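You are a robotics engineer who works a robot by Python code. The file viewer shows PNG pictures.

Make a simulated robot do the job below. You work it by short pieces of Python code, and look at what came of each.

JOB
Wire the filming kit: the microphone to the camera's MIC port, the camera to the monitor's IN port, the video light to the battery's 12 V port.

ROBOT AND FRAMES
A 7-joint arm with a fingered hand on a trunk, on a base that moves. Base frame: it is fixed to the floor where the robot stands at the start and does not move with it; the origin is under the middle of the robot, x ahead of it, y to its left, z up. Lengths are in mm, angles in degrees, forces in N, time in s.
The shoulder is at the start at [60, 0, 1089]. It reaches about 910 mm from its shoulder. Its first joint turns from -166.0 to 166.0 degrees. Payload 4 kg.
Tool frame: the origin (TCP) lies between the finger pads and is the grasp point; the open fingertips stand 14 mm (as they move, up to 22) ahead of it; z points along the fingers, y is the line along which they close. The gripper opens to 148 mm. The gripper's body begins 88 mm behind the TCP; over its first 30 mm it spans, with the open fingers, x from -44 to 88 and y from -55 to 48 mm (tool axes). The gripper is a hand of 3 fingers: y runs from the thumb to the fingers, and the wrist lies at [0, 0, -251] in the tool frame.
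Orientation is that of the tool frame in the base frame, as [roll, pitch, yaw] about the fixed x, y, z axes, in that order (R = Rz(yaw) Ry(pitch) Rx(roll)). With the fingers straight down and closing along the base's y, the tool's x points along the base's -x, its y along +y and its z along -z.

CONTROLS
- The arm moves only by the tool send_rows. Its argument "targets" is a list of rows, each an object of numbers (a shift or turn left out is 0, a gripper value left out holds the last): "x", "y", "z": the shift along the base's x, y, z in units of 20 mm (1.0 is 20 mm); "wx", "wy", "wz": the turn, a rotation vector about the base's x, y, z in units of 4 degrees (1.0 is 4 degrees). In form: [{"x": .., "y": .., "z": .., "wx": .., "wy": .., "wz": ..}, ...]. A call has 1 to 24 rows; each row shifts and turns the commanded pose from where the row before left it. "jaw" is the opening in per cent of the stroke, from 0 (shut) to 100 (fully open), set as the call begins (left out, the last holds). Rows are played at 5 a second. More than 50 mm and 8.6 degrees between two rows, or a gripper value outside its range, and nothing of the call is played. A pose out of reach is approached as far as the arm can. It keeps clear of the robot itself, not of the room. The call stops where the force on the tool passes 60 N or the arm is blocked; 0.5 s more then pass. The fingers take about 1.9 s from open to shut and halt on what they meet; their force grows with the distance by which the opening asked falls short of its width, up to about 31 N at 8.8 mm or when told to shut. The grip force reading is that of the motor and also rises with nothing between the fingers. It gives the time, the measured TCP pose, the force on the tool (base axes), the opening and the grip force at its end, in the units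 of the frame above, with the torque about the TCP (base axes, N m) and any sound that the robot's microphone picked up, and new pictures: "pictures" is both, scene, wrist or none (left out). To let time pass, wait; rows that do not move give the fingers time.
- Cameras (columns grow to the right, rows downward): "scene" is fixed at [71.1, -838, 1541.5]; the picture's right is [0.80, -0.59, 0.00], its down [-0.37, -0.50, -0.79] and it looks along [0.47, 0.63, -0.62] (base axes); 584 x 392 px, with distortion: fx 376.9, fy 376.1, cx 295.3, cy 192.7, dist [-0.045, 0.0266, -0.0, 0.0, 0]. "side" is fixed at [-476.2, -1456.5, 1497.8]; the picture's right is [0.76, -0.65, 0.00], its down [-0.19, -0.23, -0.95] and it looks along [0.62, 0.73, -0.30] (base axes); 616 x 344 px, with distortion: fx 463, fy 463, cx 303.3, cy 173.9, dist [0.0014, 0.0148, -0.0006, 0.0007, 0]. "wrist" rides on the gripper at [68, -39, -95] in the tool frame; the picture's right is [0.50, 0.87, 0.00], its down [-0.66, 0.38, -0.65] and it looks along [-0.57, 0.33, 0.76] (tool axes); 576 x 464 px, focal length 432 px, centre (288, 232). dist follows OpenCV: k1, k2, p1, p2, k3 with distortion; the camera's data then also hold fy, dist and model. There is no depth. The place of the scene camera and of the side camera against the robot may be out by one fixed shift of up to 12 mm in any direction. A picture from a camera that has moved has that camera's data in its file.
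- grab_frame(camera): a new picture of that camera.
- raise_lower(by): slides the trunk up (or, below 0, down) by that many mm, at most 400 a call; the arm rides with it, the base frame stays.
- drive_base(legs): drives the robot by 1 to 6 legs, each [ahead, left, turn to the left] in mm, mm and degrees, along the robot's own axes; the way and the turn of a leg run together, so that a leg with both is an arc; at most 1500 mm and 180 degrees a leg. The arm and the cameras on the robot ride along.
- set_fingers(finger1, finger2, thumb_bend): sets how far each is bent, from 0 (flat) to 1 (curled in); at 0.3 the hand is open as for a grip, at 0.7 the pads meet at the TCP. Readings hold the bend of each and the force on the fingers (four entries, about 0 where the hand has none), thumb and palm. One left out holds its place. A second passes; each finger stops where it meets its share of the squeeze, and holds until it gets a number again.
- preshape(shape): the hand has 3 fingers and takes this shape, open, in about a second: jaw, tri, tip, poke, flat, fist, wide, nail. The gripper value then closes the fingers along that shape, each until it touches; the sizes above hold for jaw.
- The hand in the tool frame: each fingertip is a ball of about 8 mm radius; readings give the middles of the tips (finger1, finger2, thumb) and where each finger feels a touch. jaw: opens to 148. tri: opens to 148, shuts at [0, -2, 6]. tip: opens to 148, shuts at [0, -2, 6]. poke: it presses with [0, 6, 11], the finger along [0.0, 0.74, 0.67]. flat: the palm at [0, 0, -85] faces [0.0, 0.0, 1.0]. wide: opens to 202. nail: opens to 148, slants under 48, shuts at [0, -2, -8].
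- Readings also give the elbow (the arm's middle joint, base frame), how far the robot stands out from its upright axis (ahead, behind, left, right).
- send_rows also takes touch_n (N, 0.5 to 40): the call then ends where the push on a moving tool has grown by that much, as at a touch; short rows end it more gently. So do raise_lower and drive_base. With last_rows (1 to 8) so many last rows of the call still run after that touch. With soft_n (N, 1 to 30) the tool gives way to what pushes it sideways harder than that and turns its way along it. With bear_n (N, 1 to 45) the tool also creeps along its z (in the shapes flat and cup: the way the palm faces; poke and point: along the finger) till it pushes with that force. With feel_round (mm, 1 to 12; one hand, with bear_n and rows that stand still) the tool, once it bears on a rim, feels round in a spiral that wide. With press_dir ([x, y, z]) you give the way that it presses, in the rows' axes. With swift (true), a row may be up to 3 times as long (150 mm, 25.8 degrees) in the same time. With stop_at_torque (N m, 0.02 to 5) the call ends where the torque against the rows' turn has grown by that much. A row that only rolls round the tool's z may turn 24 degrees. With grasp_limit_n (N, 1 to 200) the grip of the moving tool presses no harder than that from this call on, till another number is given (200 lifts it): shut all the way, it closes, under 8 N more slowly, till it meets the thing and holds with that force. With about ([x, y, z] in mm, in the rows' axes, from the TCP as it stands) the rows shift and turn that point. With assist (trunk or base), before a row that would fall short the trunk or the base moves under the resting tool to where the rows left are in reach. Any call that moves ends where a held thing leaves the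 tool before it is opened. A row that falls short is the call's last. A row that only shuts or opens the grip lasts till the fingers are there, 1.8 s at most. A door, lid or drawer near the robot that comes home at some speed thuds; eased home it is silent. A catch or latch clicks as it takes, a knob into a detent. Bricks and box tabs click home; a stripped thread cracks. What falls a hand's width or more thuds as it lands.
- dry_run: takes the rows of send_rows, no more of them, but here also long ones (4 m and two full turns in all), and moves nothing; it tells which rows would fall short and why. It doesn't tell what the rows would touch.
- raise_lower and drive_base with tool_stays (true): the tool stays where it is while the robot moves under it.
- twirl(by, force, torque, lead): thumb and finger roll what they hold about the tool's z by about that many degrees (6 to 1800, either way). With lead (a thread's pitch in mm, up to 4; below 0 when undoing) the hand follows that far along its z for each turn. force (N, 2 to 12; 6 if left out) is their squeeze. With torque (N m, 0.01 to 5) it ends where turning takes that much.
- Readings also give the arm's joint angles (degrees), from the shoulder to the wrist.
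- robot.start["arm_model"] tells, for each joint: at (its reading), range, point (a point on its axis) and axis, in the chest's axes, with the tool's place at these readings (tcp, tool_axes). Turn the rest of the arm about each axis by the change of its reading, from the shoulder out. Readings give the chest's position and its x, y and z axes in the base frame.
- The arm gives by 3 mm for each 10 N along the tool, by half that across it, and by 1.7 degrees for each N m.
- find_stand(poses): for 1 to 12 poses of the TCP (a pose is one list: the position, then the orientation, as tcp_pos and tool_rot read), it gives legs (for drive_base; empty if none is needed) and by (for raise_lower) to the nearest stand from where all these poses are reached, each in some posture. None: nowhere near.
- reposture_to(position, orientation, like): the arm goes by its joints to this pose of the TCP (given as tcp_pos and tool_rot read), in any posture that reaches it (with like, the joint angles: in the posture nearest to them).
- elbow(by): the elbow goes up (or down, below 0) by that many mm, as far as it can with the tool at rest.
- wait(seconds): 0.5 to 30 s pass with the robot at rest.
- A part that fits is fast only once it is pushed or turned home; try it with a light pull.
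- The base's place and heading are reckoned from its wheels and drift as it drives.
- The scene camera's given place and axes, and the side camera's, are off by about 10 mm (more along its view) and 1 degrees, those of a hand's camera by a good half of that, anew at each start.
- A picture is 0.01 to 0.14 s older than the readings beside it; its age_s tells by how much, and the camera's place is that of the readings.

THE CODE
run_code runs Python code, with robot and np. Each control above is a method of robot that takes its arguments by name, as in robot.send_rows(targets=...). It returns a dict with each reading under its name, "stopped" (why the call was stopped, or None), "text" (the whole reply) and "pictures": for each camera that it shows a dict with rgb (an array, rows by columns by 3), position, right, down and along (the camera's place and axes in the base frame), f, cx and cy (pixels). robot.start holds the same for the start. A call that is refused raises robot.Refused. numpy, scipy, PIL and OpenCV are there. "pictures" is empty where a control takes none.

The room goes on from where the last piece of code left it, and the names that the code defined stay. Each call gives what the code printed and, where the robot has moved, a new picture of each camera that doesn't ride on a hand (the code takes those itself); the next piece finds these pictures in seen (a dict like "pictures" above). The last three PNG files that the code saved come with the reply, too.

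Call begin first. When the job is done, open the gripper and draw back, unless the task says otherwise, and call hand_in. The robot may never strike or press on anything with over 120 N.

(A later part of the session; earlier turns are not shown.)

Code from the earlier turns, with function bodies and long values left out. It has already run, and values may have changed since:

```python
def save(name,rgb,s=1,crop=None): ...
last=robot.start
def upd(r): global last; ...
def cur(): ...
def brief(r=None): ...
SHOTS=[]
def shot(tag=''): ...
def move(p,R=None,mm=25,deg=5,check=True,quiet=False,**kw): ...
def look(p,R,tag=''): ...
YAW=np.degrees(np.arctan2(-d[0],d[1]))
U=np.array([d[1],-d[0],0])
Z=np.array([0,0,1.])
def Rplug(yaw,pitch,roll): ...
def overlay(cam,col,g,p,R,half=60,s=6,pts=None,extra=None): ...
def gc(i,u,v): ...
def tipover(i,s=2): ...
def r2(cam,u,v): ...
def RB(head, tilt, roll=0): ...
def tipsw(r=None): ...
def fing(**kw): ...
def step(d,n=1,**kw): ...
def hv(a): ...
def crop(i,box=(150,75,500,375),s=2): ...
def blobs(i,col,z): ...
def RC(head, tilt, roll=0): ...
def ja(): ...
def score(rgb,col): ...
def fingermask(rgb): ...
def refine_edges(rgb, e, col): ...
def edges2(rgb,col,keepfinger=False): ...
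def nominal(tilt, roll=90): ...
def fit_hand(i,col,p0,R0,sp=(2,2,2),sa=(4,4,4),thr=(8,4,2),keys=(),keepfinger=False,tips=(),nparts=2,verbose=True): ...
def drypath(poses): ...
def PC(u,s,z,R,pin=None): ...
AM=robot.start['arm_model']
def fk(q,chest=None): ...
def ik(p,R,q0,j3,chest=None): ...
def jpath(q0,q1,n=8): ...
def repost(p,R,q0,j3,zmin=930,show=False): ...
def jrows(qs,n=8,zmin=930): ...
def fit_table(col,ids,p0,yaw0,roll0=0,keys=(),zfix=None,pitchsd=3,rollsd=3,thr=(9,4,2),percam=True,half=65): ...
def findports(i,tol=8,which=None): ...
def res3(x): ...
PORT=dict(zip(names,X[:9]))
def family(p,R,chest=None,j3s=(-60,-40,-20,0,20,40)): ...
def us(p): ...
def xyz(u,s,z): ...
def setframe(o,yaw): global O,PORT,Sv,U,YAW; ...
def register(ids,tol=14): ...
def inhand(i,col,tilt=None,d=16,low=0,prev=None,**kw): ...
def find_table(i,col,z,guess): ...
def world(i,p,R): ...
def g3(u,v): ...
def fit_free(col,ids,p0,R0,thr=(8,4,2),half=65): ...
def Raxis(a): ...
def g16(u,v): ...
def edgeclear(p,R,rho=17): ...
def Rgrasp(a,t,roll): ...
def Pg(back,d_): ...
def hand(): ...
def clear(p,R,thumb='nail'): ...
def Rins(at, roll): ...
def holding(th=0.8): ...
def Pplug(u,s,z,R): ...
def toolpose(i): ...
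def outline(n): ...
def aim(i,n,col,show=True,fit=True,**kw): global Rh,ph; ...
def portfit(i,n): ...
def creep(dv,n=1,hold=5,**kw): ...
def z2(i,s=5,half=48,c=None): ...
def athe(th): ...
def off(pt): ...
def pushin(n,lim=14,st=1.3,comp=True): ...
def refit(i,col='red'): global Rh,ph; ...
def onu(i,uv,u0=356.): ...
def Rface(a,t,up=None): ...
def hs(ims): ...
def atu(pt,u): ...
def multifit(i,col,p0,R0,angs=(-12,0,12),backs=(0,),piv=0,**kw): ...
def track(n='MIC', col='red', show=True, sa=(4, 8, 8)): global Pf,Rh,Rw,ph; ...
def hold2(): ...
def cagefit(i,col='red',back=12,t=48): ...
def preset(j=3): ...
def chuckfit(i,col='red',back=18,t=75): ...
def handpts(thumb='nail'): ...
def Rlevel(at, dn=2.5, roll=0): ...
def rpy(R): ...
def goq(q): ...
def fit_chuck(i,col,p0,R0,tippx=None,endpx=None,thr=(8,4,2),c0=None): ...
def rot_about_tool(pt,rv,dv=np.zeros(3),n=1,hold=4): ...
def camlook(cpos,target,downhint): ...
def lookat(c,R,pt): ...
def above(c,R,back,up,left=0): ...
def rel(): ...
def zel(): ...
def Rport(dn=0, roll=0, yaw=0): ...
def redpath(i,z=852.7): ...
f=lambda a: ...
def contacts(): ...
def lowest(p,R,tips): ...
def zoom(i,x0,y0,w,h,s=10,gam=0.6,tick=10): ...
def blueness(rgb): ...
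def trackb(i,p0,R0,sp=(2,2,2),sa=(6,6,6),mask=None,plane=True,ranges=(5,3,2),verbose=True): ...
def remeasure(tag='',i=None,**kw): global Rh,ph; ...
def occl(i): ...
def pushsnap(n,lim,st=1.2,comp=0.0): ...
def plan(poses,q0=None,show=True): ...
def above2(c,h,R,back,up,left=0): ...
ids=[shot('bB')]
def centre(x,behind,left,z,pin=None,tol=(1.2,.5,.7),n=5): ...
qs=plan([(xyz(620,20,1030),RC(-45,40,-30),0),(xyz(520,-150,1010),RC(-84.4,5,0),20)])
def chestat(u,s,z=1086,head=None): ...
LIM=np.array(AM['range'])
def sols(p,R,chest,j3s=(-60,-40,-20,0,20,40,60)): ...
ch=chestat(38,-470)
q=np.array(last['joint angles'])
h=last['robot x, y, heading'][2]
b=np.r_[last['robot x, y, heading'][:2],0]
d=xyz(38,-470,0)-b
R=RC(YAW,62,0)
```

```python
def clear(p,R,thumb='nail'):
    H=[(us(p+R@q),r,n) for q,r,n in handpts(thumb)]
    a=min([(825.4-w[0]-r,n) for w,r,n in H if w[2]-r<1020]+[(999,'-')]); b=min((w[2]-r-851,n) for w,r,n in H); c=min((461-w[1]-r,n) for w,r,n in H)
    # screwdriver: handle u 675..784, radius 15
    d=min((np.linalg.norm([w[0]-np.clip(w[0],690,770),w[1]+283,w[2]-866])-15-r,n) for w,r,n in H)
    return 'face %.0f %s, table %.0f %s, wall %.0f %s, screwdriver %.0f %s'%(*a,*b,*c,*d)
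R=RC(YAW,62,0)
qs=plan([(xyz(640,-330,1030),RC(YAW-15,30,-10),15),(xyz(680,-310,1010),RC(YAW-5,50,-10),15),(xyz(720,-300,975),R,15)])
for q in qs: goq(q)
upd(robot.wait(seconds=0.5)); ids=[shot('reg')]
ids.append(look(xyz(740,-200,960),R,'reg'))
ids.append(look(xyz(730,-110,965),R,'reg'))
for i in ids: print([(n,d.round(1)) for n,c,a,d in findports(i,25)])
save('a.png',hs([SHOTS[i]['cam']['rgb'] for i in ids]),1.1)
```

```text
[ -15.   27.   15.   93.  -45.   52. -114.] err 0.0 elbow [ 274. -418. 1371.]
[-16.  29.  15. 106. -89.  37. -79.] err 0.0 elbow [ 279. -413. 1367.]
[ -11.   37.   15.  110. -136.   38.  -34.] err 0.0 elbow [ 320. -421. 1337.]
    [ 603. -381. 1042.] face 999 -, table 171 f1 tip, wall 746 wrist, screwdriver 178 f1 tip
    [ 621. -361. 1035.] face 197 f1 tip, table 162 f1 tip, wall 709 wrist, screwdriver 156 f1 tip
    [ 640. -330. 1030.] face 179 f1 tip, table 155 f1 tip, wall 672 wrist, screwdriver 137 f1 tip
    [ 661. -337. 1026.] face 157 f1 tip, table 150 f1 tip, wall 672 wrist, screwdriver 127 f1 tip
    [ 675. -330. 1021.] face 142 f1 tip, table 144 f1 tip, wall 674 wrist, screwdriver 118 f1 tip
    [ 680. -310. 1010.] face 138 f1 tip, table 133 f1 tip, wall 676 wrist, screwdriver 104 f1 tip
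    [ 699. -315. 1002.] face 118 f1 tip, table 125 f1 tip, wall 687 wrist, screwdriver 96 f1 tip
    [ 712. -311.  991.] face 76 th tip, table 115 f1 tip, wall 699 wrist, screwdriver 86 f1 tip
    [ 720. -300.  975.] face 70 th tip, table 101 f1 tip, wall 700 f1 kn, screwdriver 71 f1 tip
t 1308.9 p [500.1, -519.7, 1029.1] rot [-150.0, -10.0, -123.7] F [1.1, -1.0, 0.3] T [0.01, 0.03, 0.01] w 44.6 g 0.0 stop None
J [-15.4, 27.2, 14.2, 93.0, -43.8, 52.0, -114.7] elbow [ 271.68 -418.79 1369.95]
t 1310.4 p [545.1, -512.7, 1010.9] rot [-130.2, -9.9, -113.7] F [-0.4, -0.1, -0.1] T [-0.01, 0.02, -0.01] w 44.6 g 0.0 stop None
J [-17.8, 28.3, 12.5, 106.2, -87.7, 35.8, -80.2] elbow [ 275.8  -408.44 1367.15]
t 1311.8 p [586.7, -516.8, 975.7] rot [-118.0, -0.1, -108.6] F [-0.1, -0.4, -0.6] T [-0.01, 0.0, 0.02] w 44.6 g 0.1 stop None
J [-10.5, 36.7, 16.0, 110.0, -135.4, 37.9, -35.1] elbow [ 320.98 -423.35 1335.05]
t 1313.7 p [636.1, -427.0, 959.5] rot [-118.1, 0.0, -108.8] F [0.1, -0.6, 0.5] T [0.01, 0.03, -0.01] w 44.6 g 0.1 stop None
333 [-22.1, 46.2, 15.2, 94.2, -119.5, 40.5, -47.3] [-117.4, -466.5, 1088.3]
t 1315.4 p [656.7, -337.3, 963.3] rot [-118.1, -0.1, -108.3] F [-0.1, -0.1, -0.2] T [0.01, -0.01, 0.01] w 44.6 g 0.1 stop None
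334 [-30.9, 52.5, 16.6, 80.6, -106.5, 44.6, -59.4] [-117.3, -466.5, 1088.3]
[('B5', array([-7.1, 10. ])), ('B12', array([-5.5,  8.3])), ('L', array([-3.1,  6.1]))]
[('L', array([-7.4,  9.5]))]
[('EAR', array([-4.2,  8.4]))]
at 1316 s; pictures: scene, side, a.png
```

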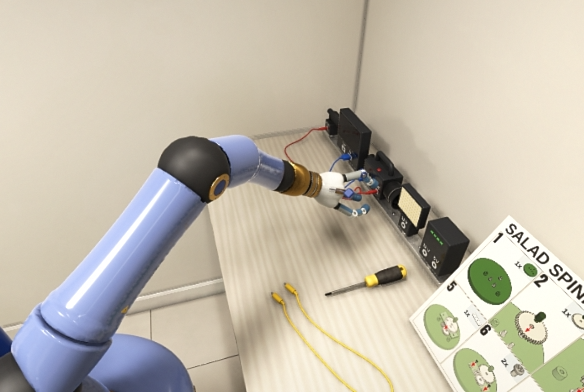

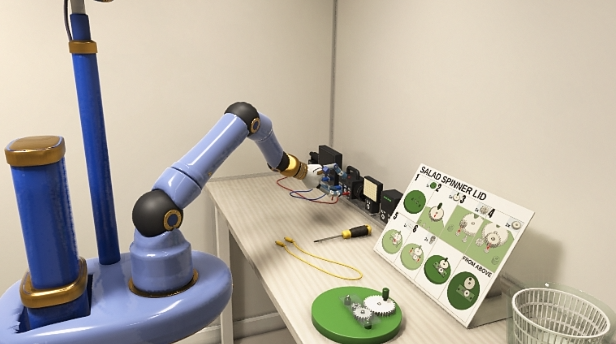

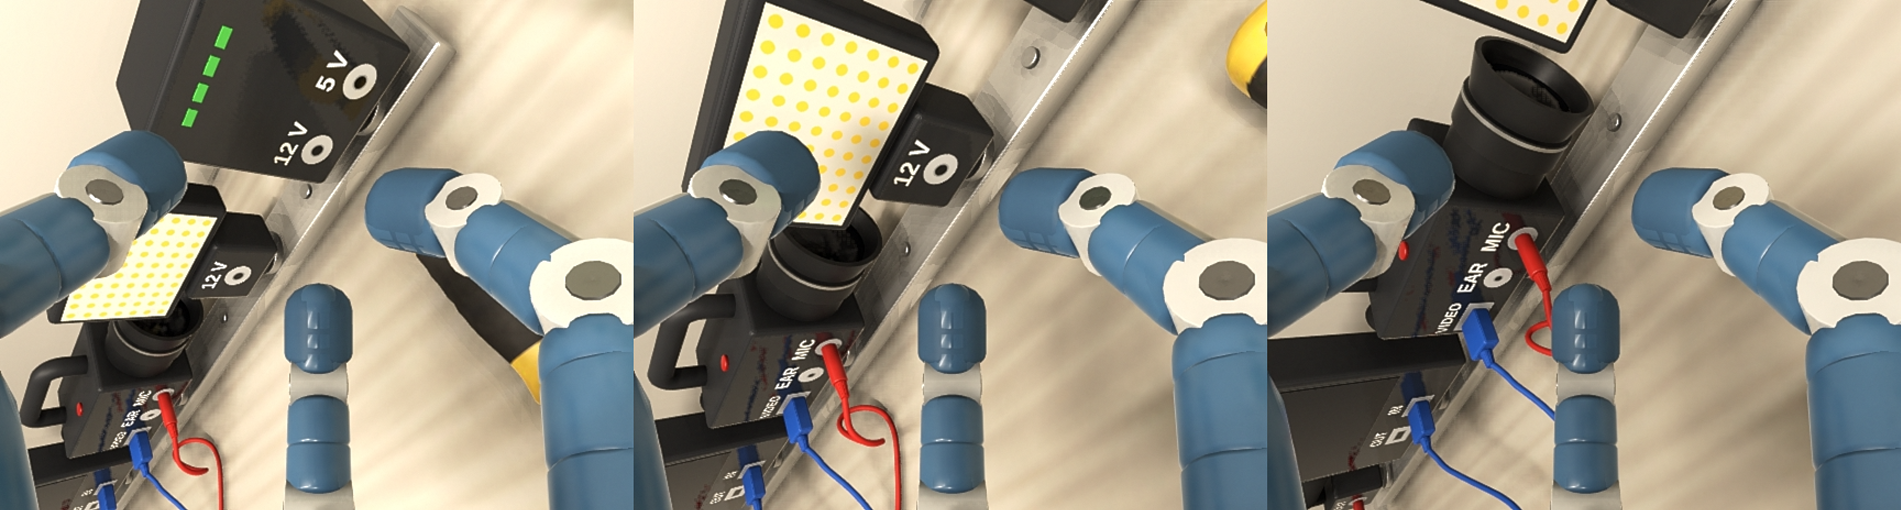

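```python
register(ids,25)
Rv=RC(-84.4,0,0)
cA=xyz(492,-240,856.7); cB=xyz(457,-256,856.7)
qs=plan([(xyz(640,-160,1000),RC(YAW-15,40,-5),15),(xyz(540,-220,990),RC(-60,15,0),10),(xyz(480,-285,915),Rv,10)])
for q in qs: goq(q)
upd(robot.wait(seconds=0.5)); ids=[shot('yel')]
R1=RC(-84.4,5,-22)
ids.append(look(xyz(490,-270,915),R1,'yel'))
save('a.png',hs([SHOTS[i]['cam']['rgb'] for i in ids]),1.6)
```

```text
5 obs; O [-2.41 -1.97  0.17] yaw -18.09 VID moved [0.43 6.74 0.12] rms 0.17
8 obs; O [-2.44 -1.91  0.25] yaw -18.1 VID moved [-0.07 -0.08  0.09] rms 0.31
[-34.  41.  15.  80. -59.  57. -90.] err 0.0 elbow [ 295. -331. 1319.]
[-30.  30.  10.  90. -23.  60. -88.] err 0.0 elbow [ 266. -372. 1361.]
[-18.  26.  10. 110.  -6.  44. -82.] err 0.0 elbow [ 266. -414. 1374.]
    [ 712. -139.  981.] face 75 th tip, table 106 f1 tip, wall 519 wrist, screwdriver 131 f0 kn
    [ 682. -155.  992.] face 101 th tip, table 117 f1 tip, wall 516 wrist, screwdriver 135 f0 tip
    [ 640. -160. 1000.] face 139 th tip, table 126 f1 tip, wall 513 wrist, screwdriver 149 f0 tip
    [ 610. -187.  993.] face 169 th tip, table 121 f1 tip, wall 537 wrist, screwdriver 146 f0 tip
    [ 576. -207.  990.] face 199 th dj, table 119 f1 tip, wall 561 wrist, screwdriver 141 th tip
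    [ 540. -220.  990.] face 236 th dj, table 121 f1 tip, wall 588 wrist, screwdriver 154 th tip
    [ 522. -242.  962.] face 245 th kn, table 94 f1 tip, wall 623 wrist, screwdriver 145 th tip
    [ 502. -263.  937.] face 271 th kn, table 70 f1 tip, wall 659 wrist, screwdriver 154 th tip
    [ 480. -285.  915.] face 300 f1 kn, table 49 th tip, wall 688 f1 kn, screwdriver 175 f1 dj
t 1317.4 p [555.4, -353.8, 1001.5] rot [-139.8, -4.7, -123.0] F [-0.5, -0.8, -0.6] T [0.01, -0.01, -0.02] w 44.6 g 0.0 stop None
J [-34.1, 40.6, 14.8, 80.4, -58.6, 56.2, -89.9] elbow [ 292.21 -330.56 1318.85]
t 1318.7 p [443.7, -379.2, 990.6] rot [-164.8, 0.0, -150.1] F [-1.7, 0.0, 0.7] T [-0.05, -0.02, -0.02] w 44.6 g 0.1 stop None
J [-28.9, 30.1, 11.4, 90.0, -23.9, 60.2, -87.3] elbow [ 262.48 -374.78 1359.15]
t 1319.8 p [364.0, -421.2, 911.9] rot [-179.7, 0.1, -174.6] F [0.0, 0.0, 0.1] T [0.03, 0.01, 0.04] w 44.6 g 0.1 stop None
J [-17.3, 26.4, 11.7, 110.6, -7.9, 43.6, -80.0] elbow [ 266.04 -415.28 1374.05]
t 1321.9 p [380.1, -410.9, 916.7] rot [-175.1, -22.2, -174.6] F [-0.4, -0.8, 0.0] T [-0.02, 0.02, 0.01] w 44.6 g 0.1 stop None
336 [-22.3, 43.7, 10.7, 82.3, -9.5, 77.4, -79.0] [-118.1, -465.2, 1085.6]
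at 1322 s; pictures: scene, side, a.png
```

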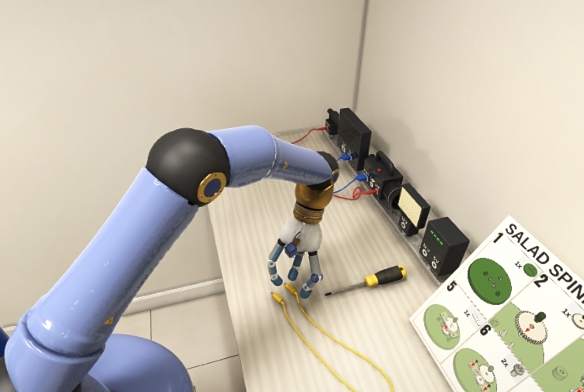

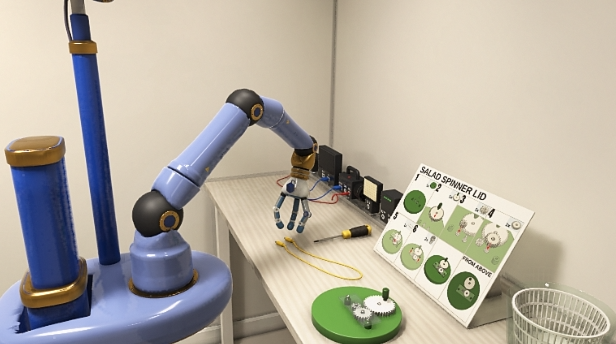

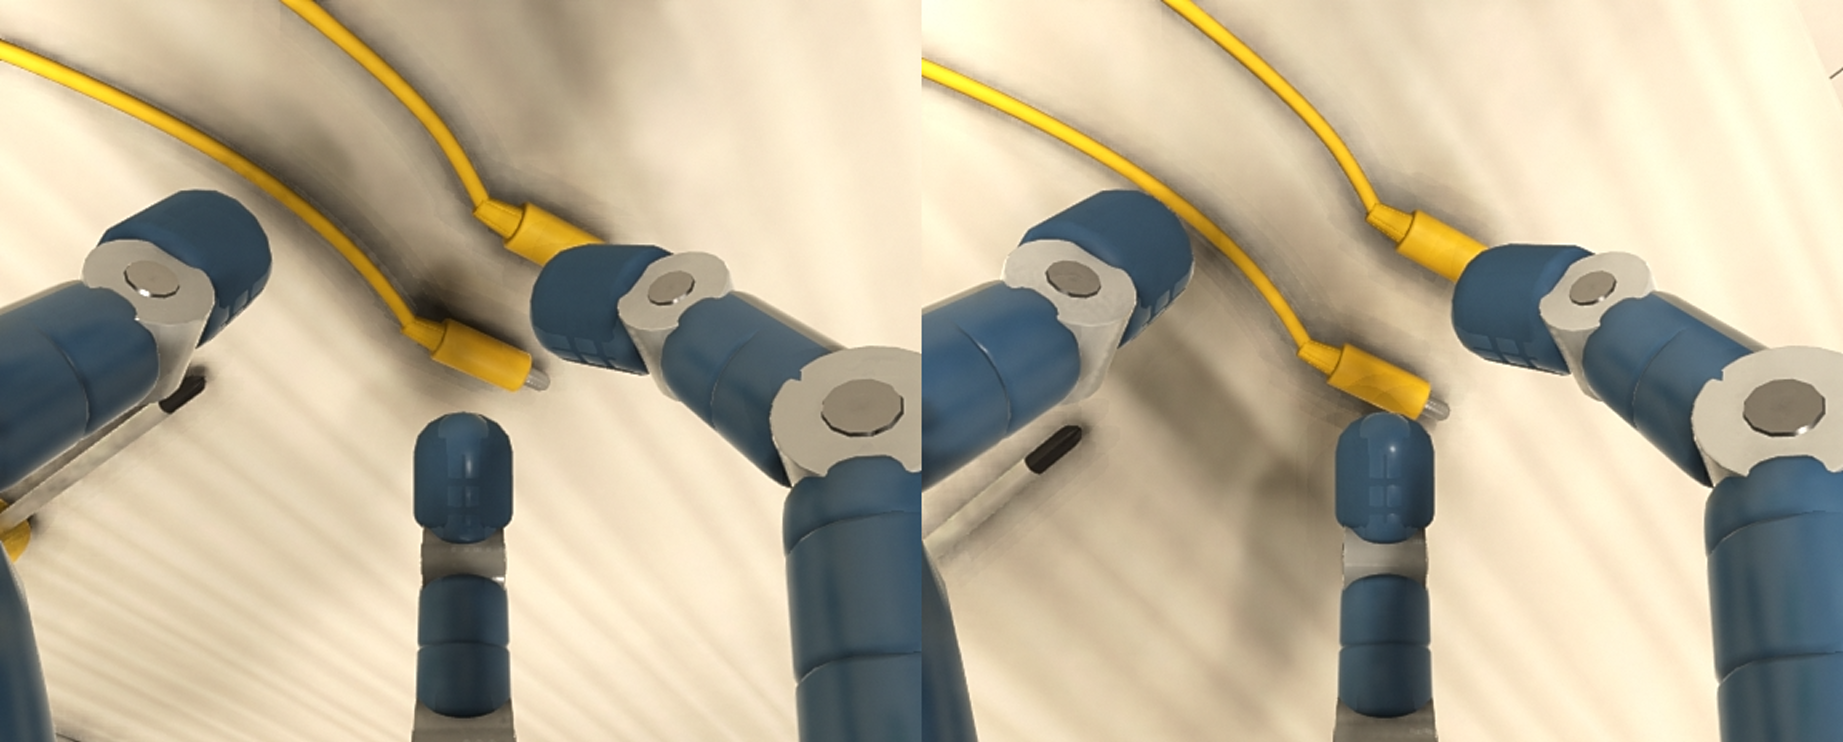

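```python
cA=xyz(492,-240,856.7)
x,ims=fit_table('yel',ids,cA,95.6,0,zfix=856.7,thr=(20,10,5,3,2)); xa=x.copy()
xb,ims2=fit_table('yel',ids,xyz(457,-256,856.7),95.6,0,zfix=856.7,thr=(20,10,5,3,2))
save('b.png',hs(ims+ims2[:1]))
step([0,0,20],1)
fing(finger1=0.63,finger2=0.63,thumb_bend=0.0)
hd=xa[3]; R=RC(hd-180,-3,0); pinY=np.array([0,5.5,6.0])
tgt=xa[:3]-hv(hd)*17; tgt[2]=860.5
move(tgt+Z*35-R@pinY,R)
move(tgt+Z*7-R@pinY,R,mm=7,touch_n=2); upd(robot.wait(seconds=0.6)); hand(); ja()
i=shot('straddleY'); x,ims=fit_table('yel',[i],xa[:3],xa[3],0,zfix=856.7,thr=(8,4,2))
p,R_=cur(); print('pin',us(p+R_@pinY), 'behind',(x[:3]-(p+R_@pinY))@hv(x[3]),'left',((p+R_@pinY)-x[:3])@hv(x[3]+90),'thumb z',(p+R_@last['fingertips'][2])[2])
save('a.png',hs([SHOTS[i]['cam']['rgb']]+ims),1.6)
```

```text
yel p [ 391.64 -382.2   856.94] us [ 492.74 -239.03  856.68] ypr [96.54  0.66 -1.32] {} med 0.15 n 296
yel p [ 353.21 -387.06  856.75] us [ 457.72 -255.58  856.5 ] ypr [96.88 -0.08 -0.86] {} med 0.12 n 226
t 1323.1 p [378.8, -411.4, 937.1] rot [-175.1, -22.0, -174.7] F [0.6, 0.2, 0.2] T [-0.02, 0.0, 0.0] w 44.6 g 0.0 stop None
bend [0.63, 0.63, 0.34] tips [[18.2, 11.6, 6.1], [-17.6, 11.5, 5.9], [-0.3, -100.8, -6.4]] ff [0.0, 0.0, 0.0, 0.0, 0.0, 0.0] g 0.0 F [0.8, 0.9, -0.5] None
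t 1325.8 p [396.9, -403.7, 900.8] rot [176.7, -0.1, -173.1] F [0.2, 0.1, 0.8] T [-0.03, 0.01, 0.01] w 115.0 g 0.1 stop None
t 1327.3 p [391.3, -405.6, 873.3] rot [177.0, 0.3, -173.7] F [0.3, 0.6, 0.3] T [0.04, 0.02, 0.03] w 116.9 g 0.0 stop None
tips [[18.2, 11.6, 6.1], [-17.6, 11.5, 5.9], [-0.3, -118.1, -19.3]] ff [0.0, 0.0, 0.0, 0.1, 0.1, 0.0] touch None
J [-16.3, 34.9, 13.2, 105.2, -7.1, 40.6, -81.9] elbow [ 304.13 -406.62 1344.65]
yel p [ 391.49 -382.8   857.54] us [ 492.78 -239.64  857.29] ypr [94.65  3.39 -0.89] {} med 0.34 n 174
pin [ 497.37 -255.94  867.44] behind 16.809322256897804 left 2.0699583500880383 thumb z 886.494064906491
at 1328 s; pictures: scene, side, b.png, a.png
```

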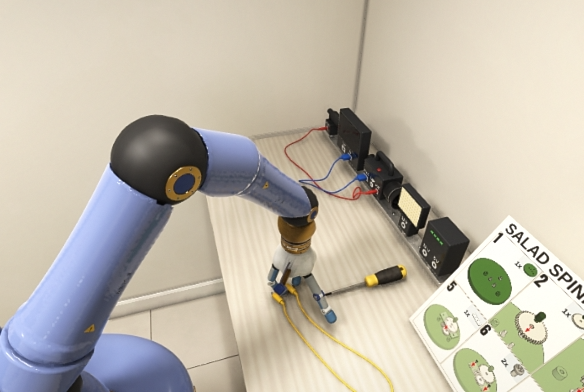

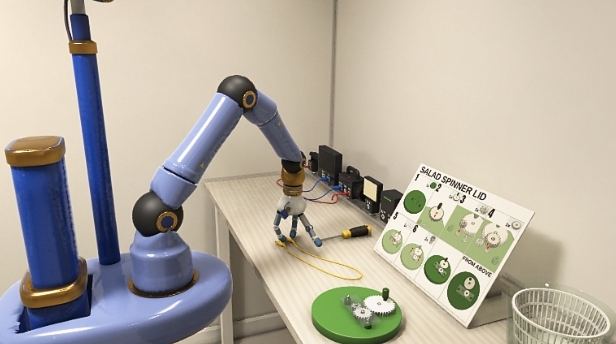

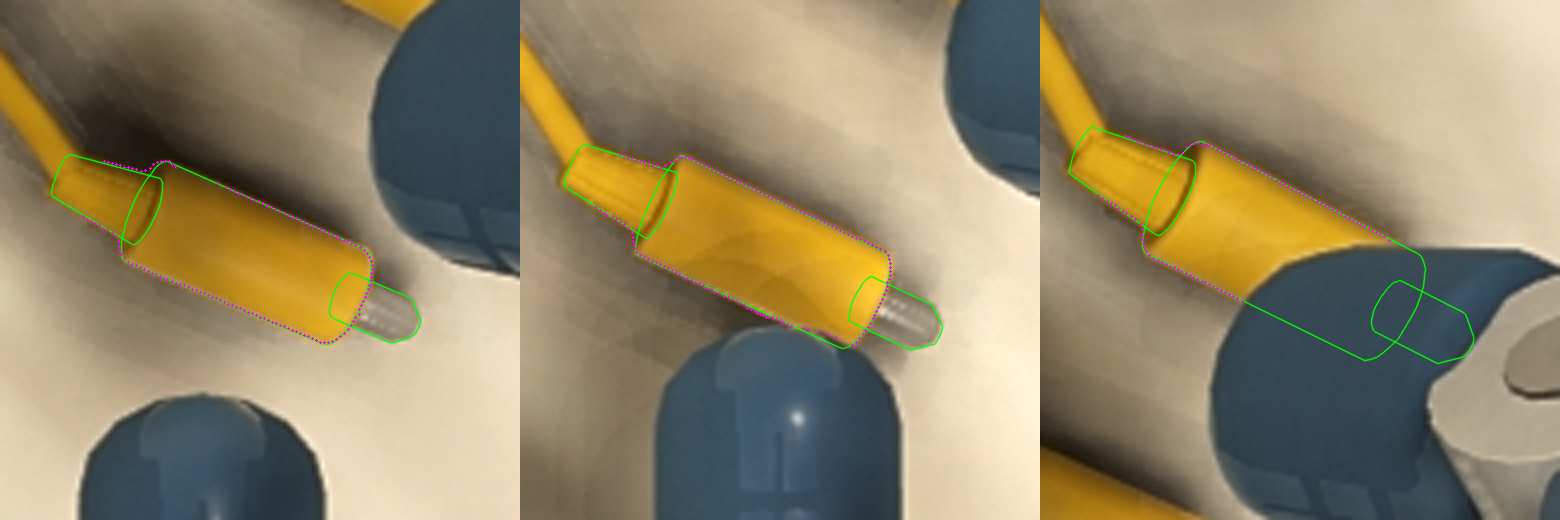

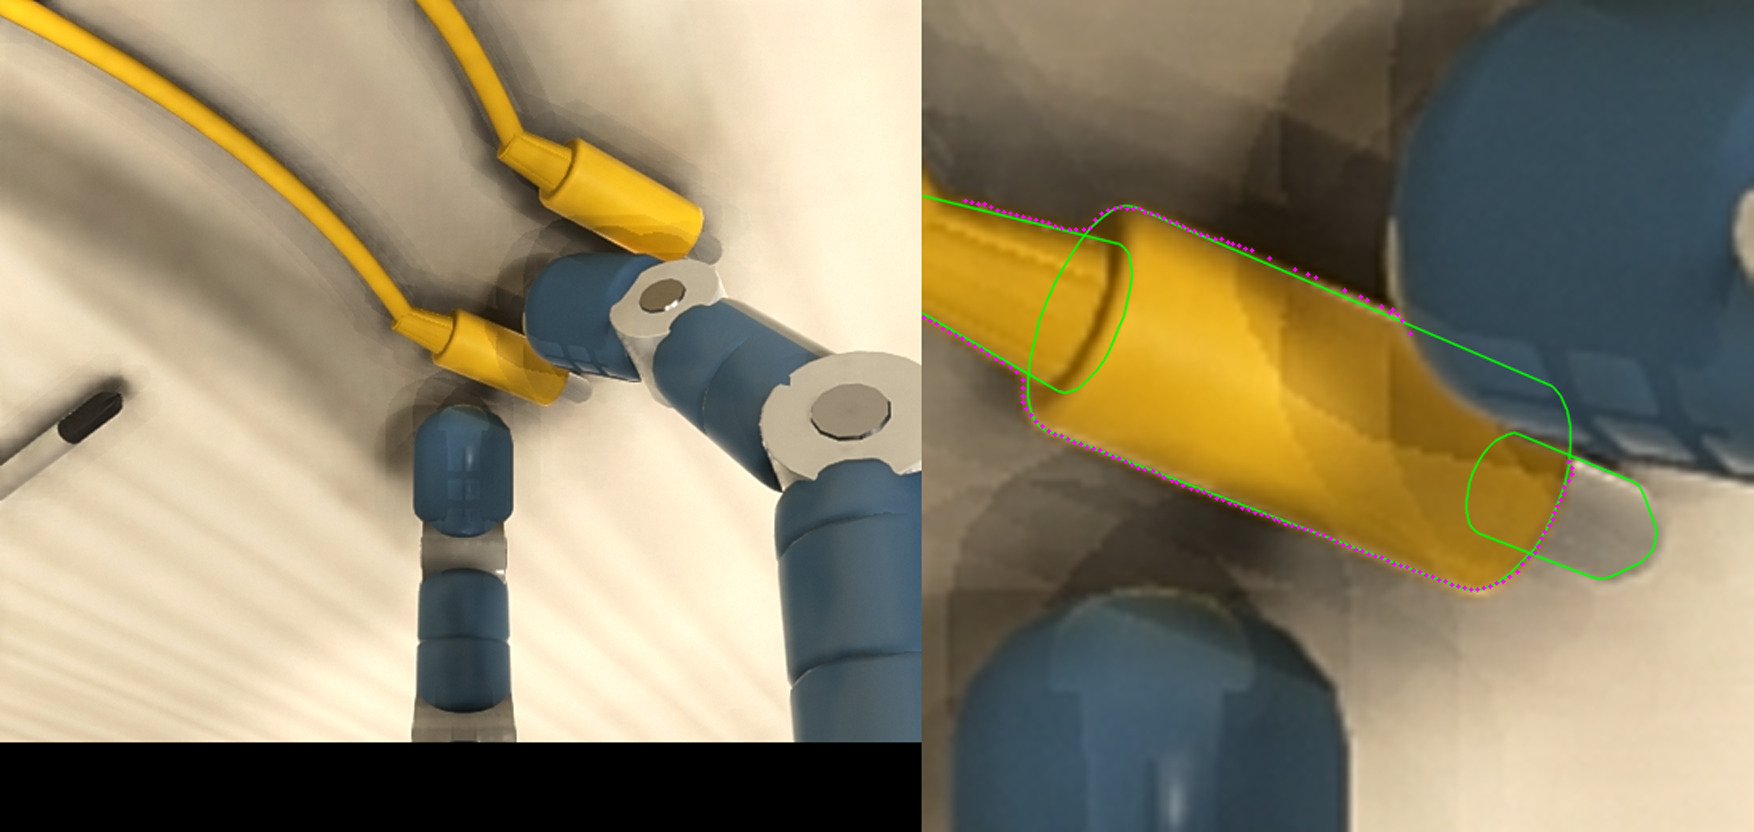

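```python
p,R_=cur(); c=p+R_@pinY; print('vs first fit',(xa[:3]-c)@hv(hd),(c-xa[:3])@hv(hd+90))
creep(-hv(hd+90)*1.3-Z*4,2,3)
def touchdown(n=5,st=1.0,lim=0.7):
    for k in range(n):
        r=creep(-Z*st,1,3); 
        if np.array(r['mean force'])[2]>lim or max(r['finger forces'][:2])>lim: break
    p,R_=cur(); print('tips z',[(p+R_@t)[2].round(1) for t in last['fingertips']])
touchdown(6,1.1)
p,R_=cur(); c=p+R_@pinY; print('vs first fit',(xa[:3]-c)@hv(hd),(c-xa[:3])@hv(hd+90))
```

```text
vs first fit 17.310208244044627 2.8388896899486
F(u,s,z) [ 0.28 -0.25  0.  ] ff [0.0, 0.0, 0.1, 0.1, 0.0, 0.0]  
F(u,s,z) [ 0.05  0.19 -0.21] ff [0.1, 0.1, 0.0, 0.0, 0.1, 0.1]  
F(u,s,z) [ 0.31 -0.1   0.19] ff [0.1, 0.0, 0.1, 0.0, 0.0, 0.0]  
F(u,s,z) [0.07 0.18 0.26] ff [0.1, 0.0, 0.1, 0.0, 0.1, 0.0]  
F(u,s,z) [-0.05  0.14  0.62] ff [0.0, 0.6, 0.1, 0.0, 0.0, 0.0]  
F(u,s,z) [-0.54  1.16  3.55] ff [5.0, 0.1, 0.0, 0.1, 0.0, 0.0]  
tips z [np.float64(860.1), np.float64(861.4), np.float64(878.8)]
vs first fit 16.788640748516237 0.38313229494335527
at 1334 s; pictures: scene, side
```

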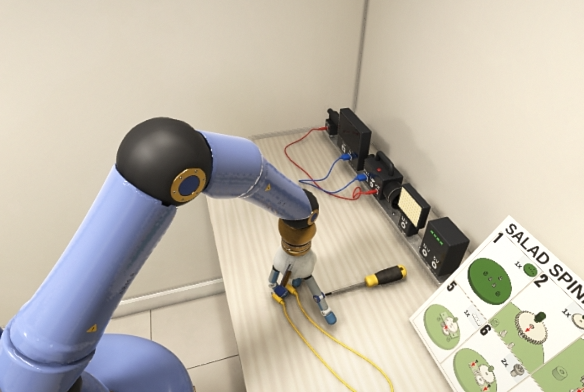

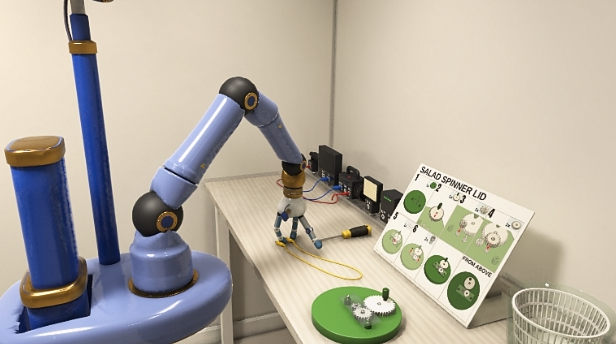

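```python
creep(Z*0.9,1,3)
fing(finger1=0.685,finger2=0.685); upd(robot.wait(seconds=0.5)); hand()
p,R_=cur(); ph=R_.T@(xa[:3]-p); Rh=R_.T@Rplug(*xa[3:6])
def ymeas(tag='',i=None,sp=(2,2,2),sa=(1,6,6),thr=(10,5,3,2),**kw):
    global ph,Rh
    i=shot(tag) if i is None else i
    ph,Rh,im=fit_hand(i,'yel',ph,Rh,sp=sp,sa=sa,thr=thr,**kw); yrel(); return i,im
def yrel():
    a=Rh[:,0]; tp=np.array(last['fingertips']); m=(tp[0]+tp[1])/2; d=m-ph; al=d@a; o=d-al*a
    t=np.degrees(np.arctan2(a[2],-a[1]))%360; up=np.cross(a,[1,0,0]); up/=np.linalg.norm(up)
    p,R=cur(); w=R@a
    print('  t %.1f ax %.1f | pinch %.1f behind, plug is %.1f to thumb side, x off %.1f | world head %.1f pitch down %.1f front'%(t,np.degrees(np.arcsin(a[0])),-al,o@up,-o[0],np.degrees(np.arctan2(w[1],w[0])),-np.degrees(np.arcsin(w[2]))),us(p+R@ph))
i1,im1=ymeas('ypinch')
step([0,0,10],3); hand()
i2,im2=ymeas('ylift')
save('a.png',hs([im1,im2]))
```

```text
F(u,s,z) [-0.81  0.28  4.14] ff [0.0, 1.7, 0.0, 0.1, 0.0, 0.1]  
bend [0.69, 0.66, 0.16] tips [[9.9, 5.0, 6.8], [-12.4, 6.0, 7.1], [-0.2, -116.9, -19.4]] ff [3.5, 9.4, 0.1, 0.0, 0.0, 0.1] g 6.4 F [-1.2, 1.5, 5.8] None
tips [[10.2, 7.0, 6.3], [-12.4, 6.0, 7.1], [-0.2, -116.9, -19.4]] ff [3.5, 4.5, 0.0, 0.0, 0.0, 0.1] touch [[4.9, 6.2, 7.5], [-11.6, 3.4, 12.7], None]
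yel d [-1.18  0.31  1.05] rot(roll,pitch,yaw) [ 0.1   0.54 -5.1 ] [] sd [0.3  0.28 0.33 0.99 1.76 1.17] n 125 med 0.2
  t 176.0 ax -5.1 | pinch 14.4 behind, plug is 1.3 to thumb side, x off 2.1 | world head 91.4 pitch down 1.1 front [ 492.92 -240.23  857.74]
t 1338.6 p [392.7, -404.4, 874.5] rot [177.1, 0.3, -173.6] F [0.7, -0.1, 0.0] T [-0.03, 0.03, 0.0] w 111.5 g 0.1 stop stopped in row 3: the held thing left the tool; the commanded pose is now the measured one
tips [[11.7, 6.4, 6.0], [-10.2, 4.4, 6.1], [-0.2, -116.9, -19.4]] ff [0.1, 0.0, 0.0, 0.1, 0.0, 0.0] touch None
yel d [ 0.35 -0.06  0.26] rot(roll,pitch,yaw) [0.   1.67 1.21] [] sd [1.9  1.13 1.84 1.   4.45 4.28] n 9 med 0.71
  t 174.3 ax -3.9 | pinch 16.1 behind, plug is 1.1 to thumb side, x off -0.1 | world head 92.5 pitch down 2.8 front [ 492.06 -239.92  866.6 ]
at 1339 s; pictures: scene, side, a.png
```

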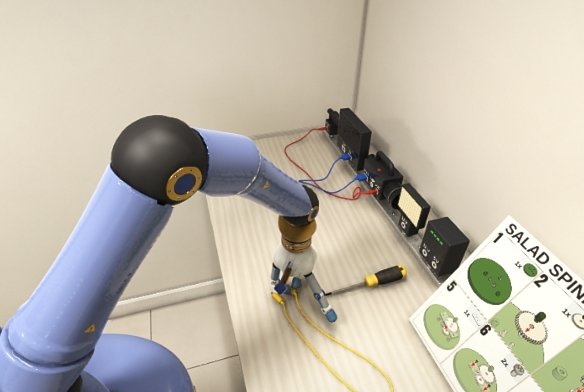

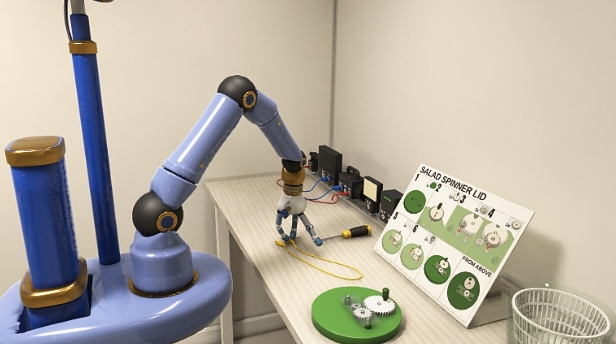

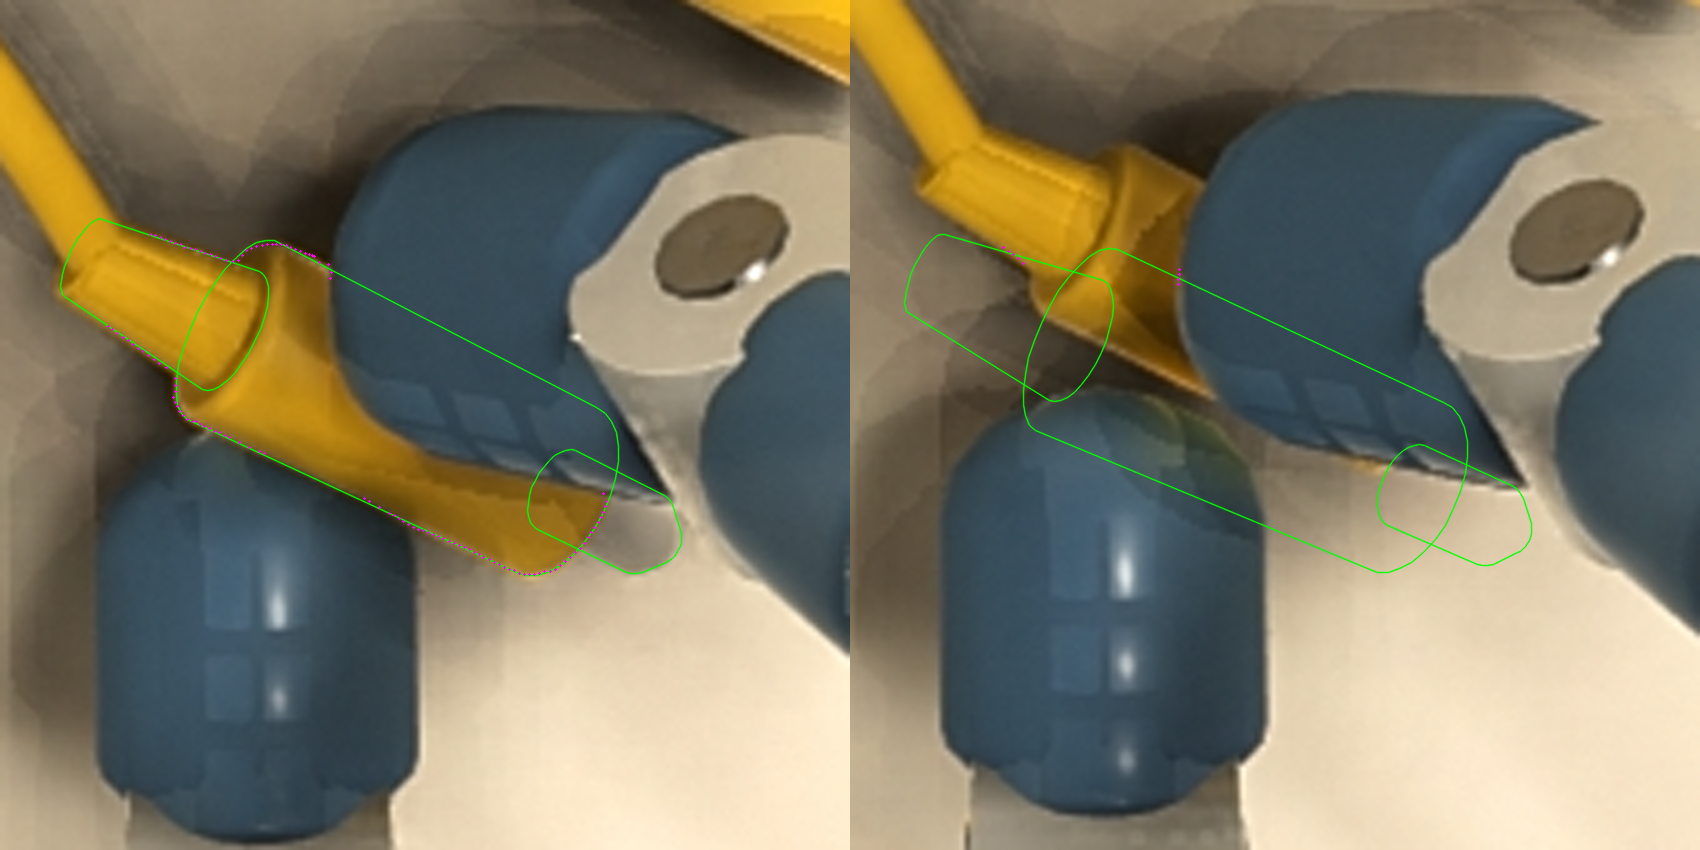

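```python
fing(finger1=0.63,finger2=0.63); upd(robot.wait(seconds=0.5))
i=shot('straddleY'); x,ims=fit_table('yel',[i],xa[:3],xa[3]-3,0,zfix=856.75,pitchsd=1,thr=(12,8,4,2)); xa=x.copy(); hd=xa[3]
R=RC(hd-180,0,0)
tgt=xa[:3]-hv(hd)*17; tgt[2]=864
move(tgt-R@pinY,R,mm=6,touch_n=2); upd(robot.wait(seconds=0.6))
centre(xa,17,0,861.4,pin=pinY,tol=(1.3,.8,.45),n=5); hand(); print(last['ft_force'],last.get('mean force'))
p,R_=cur(); print('tips z',[(p+R_@t)[2].round(1) for t in last['fingertips']])
i=shot('straddleY'); x,ims=fit_table('yel',[i],xa[:3],xa[3],0,zfix=856.75,pitchsd=1,thr=(8,4,2))
print('pin',us(p+R_@pinY), 'behind',(x[:3]-(p+R_@pinY))@hv(x[3]),'left',((p+R_@pinY)-x[:3])@hv(x[3]+90))
save('a.png',hs([SHOTS[i]['cam']['rgb']]+ims),1.6)
```

```text
bend [0.63, 0.63, 0.16] tips [[18.4, 10.3, 5.5], [-18.0, 9.8, 6.9], [-0.2, -116.9, -19.4]] ff [0.0, 0.0, 0.0, 0.0, 0.0, 0.1] g 0.1 F [0.3, 0.6, 0.2] None
yel p [ 391.31 -383.42  857.48] us [ 492.79 -240.28  857.23] ypr [91.45  1.16  0.75] {} med 0.33 n 173
t 1340.8 p [393.2, -406.4, 869.3] rot [-180.0, 0.1, -178.7] F [-0.1, -0.3, 0.6] T [-0.01, 0.01, -0.02] w 116.2 g 0.1 stop None
  err fwd,left,up [ 0.63  1.43 -2.  ]
  err fwd,left,up [-0.43 -0.84  0.2 ]
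  err fwd,left,up [ 1.09 -0.08  0.4 ]
tips [[18.4, 10.3, 5.5], [-18.0, 9.8, 6.9], [-0.2, -116.9, -19.4]] ff [0.0, 0.1, 0.1, 0.0, 0.0, 0.1] touch None
[-0.2, -0.9, -0.2] [0.1, 0.13, 0.47]
tips z [np.float64(861.5), np.float64(860.1), np.float64(886.4)]
yel p [ 391.1  -384.27  857.55] us [ 492.87 -241.15  857.3 ] ypr [91.52  1.31 -1.5 ] {} med 0.27 n 193
pin [ 498.77 -257.35  860.75] behind 17.24329805698924 left -0.12315901659085295
at 1344 s; pictures: scene, side, a.png
```

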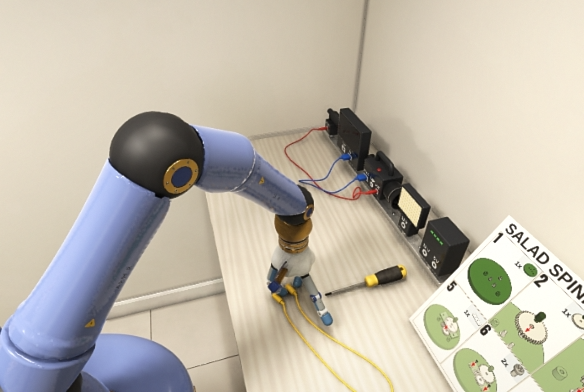

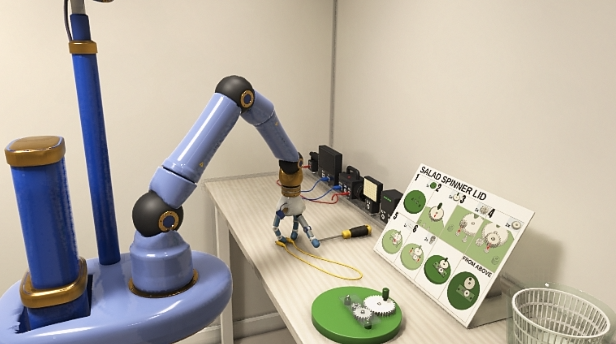

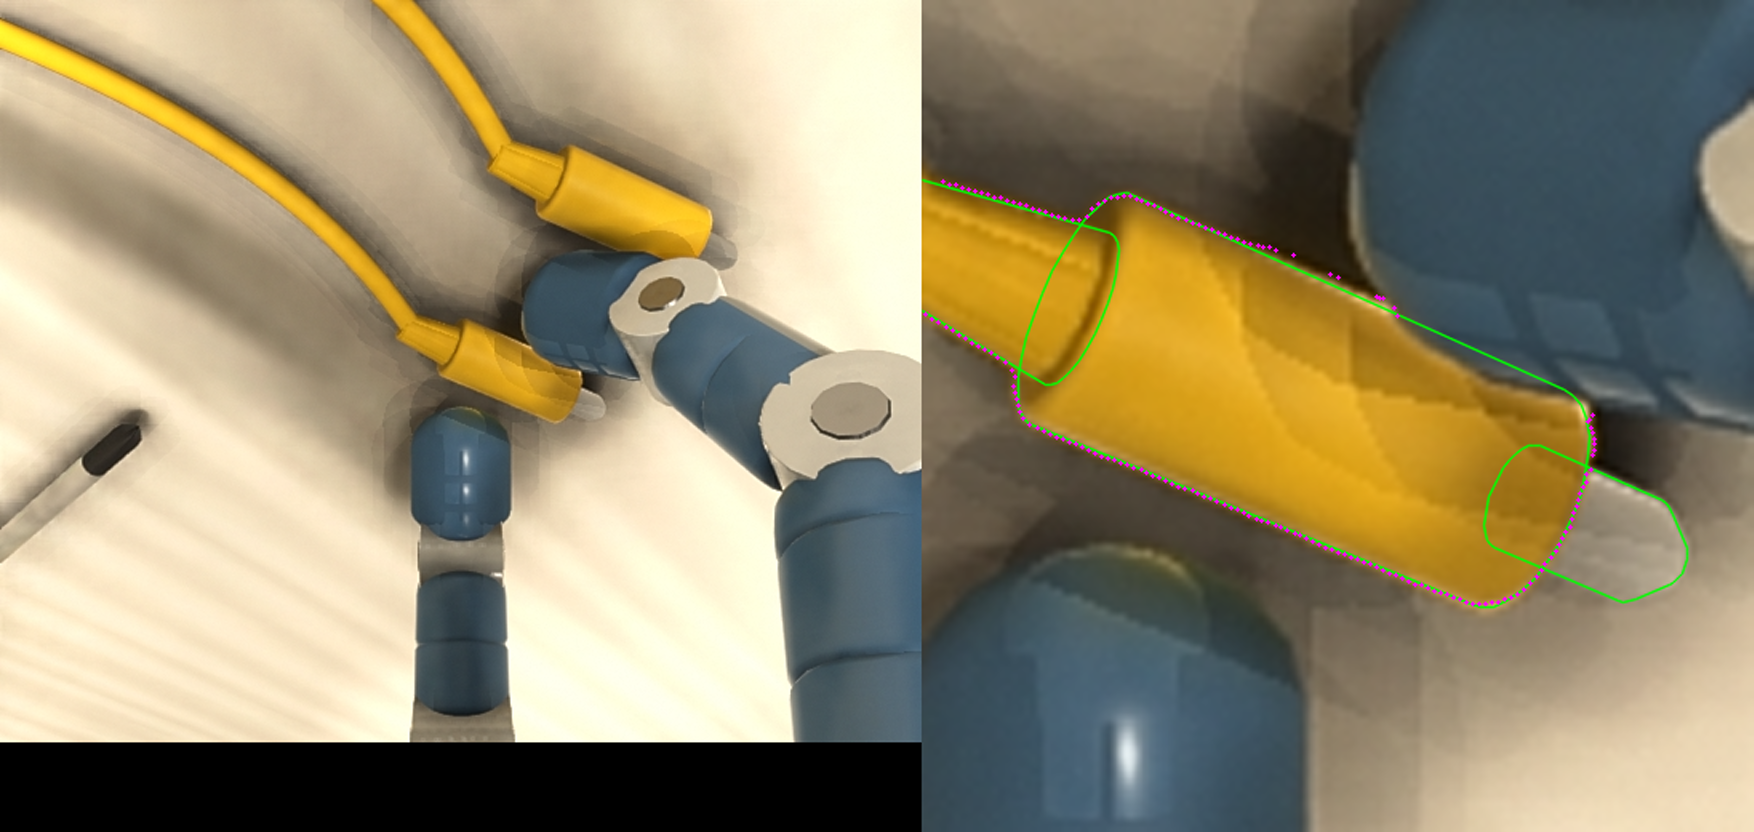

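```python
xa=x.copy()
fing(finger1=0.69,finger2=0.69); hand()
p,R_=cur(); ph=R_.T@(xa[:3]-p); Rh=R_.T@Rplug(*xa[3:6])
i1,im1=ymeas('ypinch')
step([0,0,3],2); hand()
if holding(1): step([0,0,9],2); hand()
i2,im2=ymeas('ylift')
save('a.png',hs([im1,im2]))
```

```text
bend [0.68, 0.69, 0.16] tips [[11.4, 5.8, 6.6], [-10.2, 3.9, 5.8], [-0.2, -116.9, -19.4]] ff [10.5, 8.9, 0.1, 0.0, 0.1, 0.0] g 9.7 F [-1.4, 1.5, 3.1] None
tips [[11.4, 5.8, 6.6], [-10.2, 3.9, 5.8], [-0.2, -116.9, -19.4]] ff [10.5, 8.9, 0.1, 0.0, 0.1, 0.0] touch [[6.0, 4.7, 9.3], [-5.6, 4.4, 8.7], None]
yel d [-3.    1.39  0.22] rot(roll,pitch,yaw) [ 0.11  1.95 -1.39] [] sd [0.26 0.29 0.36 1.   2.08 1.43] n 109 med 0.25
  t 176.8 ax -1.3 | pinch 15.2 behind, plug is 2.1 to thumb side, x off 1.6 | world head 90.1 pitch down 3.2 front [ 492.56 -244.44  857.55]
t 1346.1 p [392.4, -406.3, 869.4] rot [-180.0, 0.2, -178.7] F [-0.2, 0.5, -0.3] T [0.01, 0.01, 0.0] w 110.0 g 7.5 stop None
tips [[10.3, 4.8, 7.1], [-9.3, 5.2, 6.2], [-0.2, -116.9, -19.4]] ff [7.4, 7.4, 0.0, 0.0, 0.0, 0.0] touch [[5.3, 4.6, 9.2], [-4.6, 3.8, 8.2], None]
t 1346.8 p [393.2, -406.6, 879.4] rot [-180.0, 0.1, -178.7] F [0.0, 0.0, 0.5] T [0.01, -0.03, 0.02] w 109.4 g 8.4 stop None
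tips [[9.1, 3.8, 6.0], [-9.1, 5.1, 5.9], [-0.2, -116.9, -19.4]] ff [8.3, 8.7, 0.1, 0.0, 0.1, 0.1] touch [[5.1, 6.5, 11.7], [-5.3, 6.5, 11.6], None]
yel d [-0.53  1.74 -0.71] rot(roll,pitch,yaw) [ 0.04 -1.57  3.45] [] sd [0.23 0.37 0.48 1.   2.14 1.48] n 116 med 0.16
  t 178.3 ax 2.2 | pinch 15.2 behind, plug is 3.5 to thumb side, x off 3.0 | world head 93.5 pitch down 1.7 front [ 491.99 -244.59  869.23]
at 1347 s; pictures: scene, side, a.png
```

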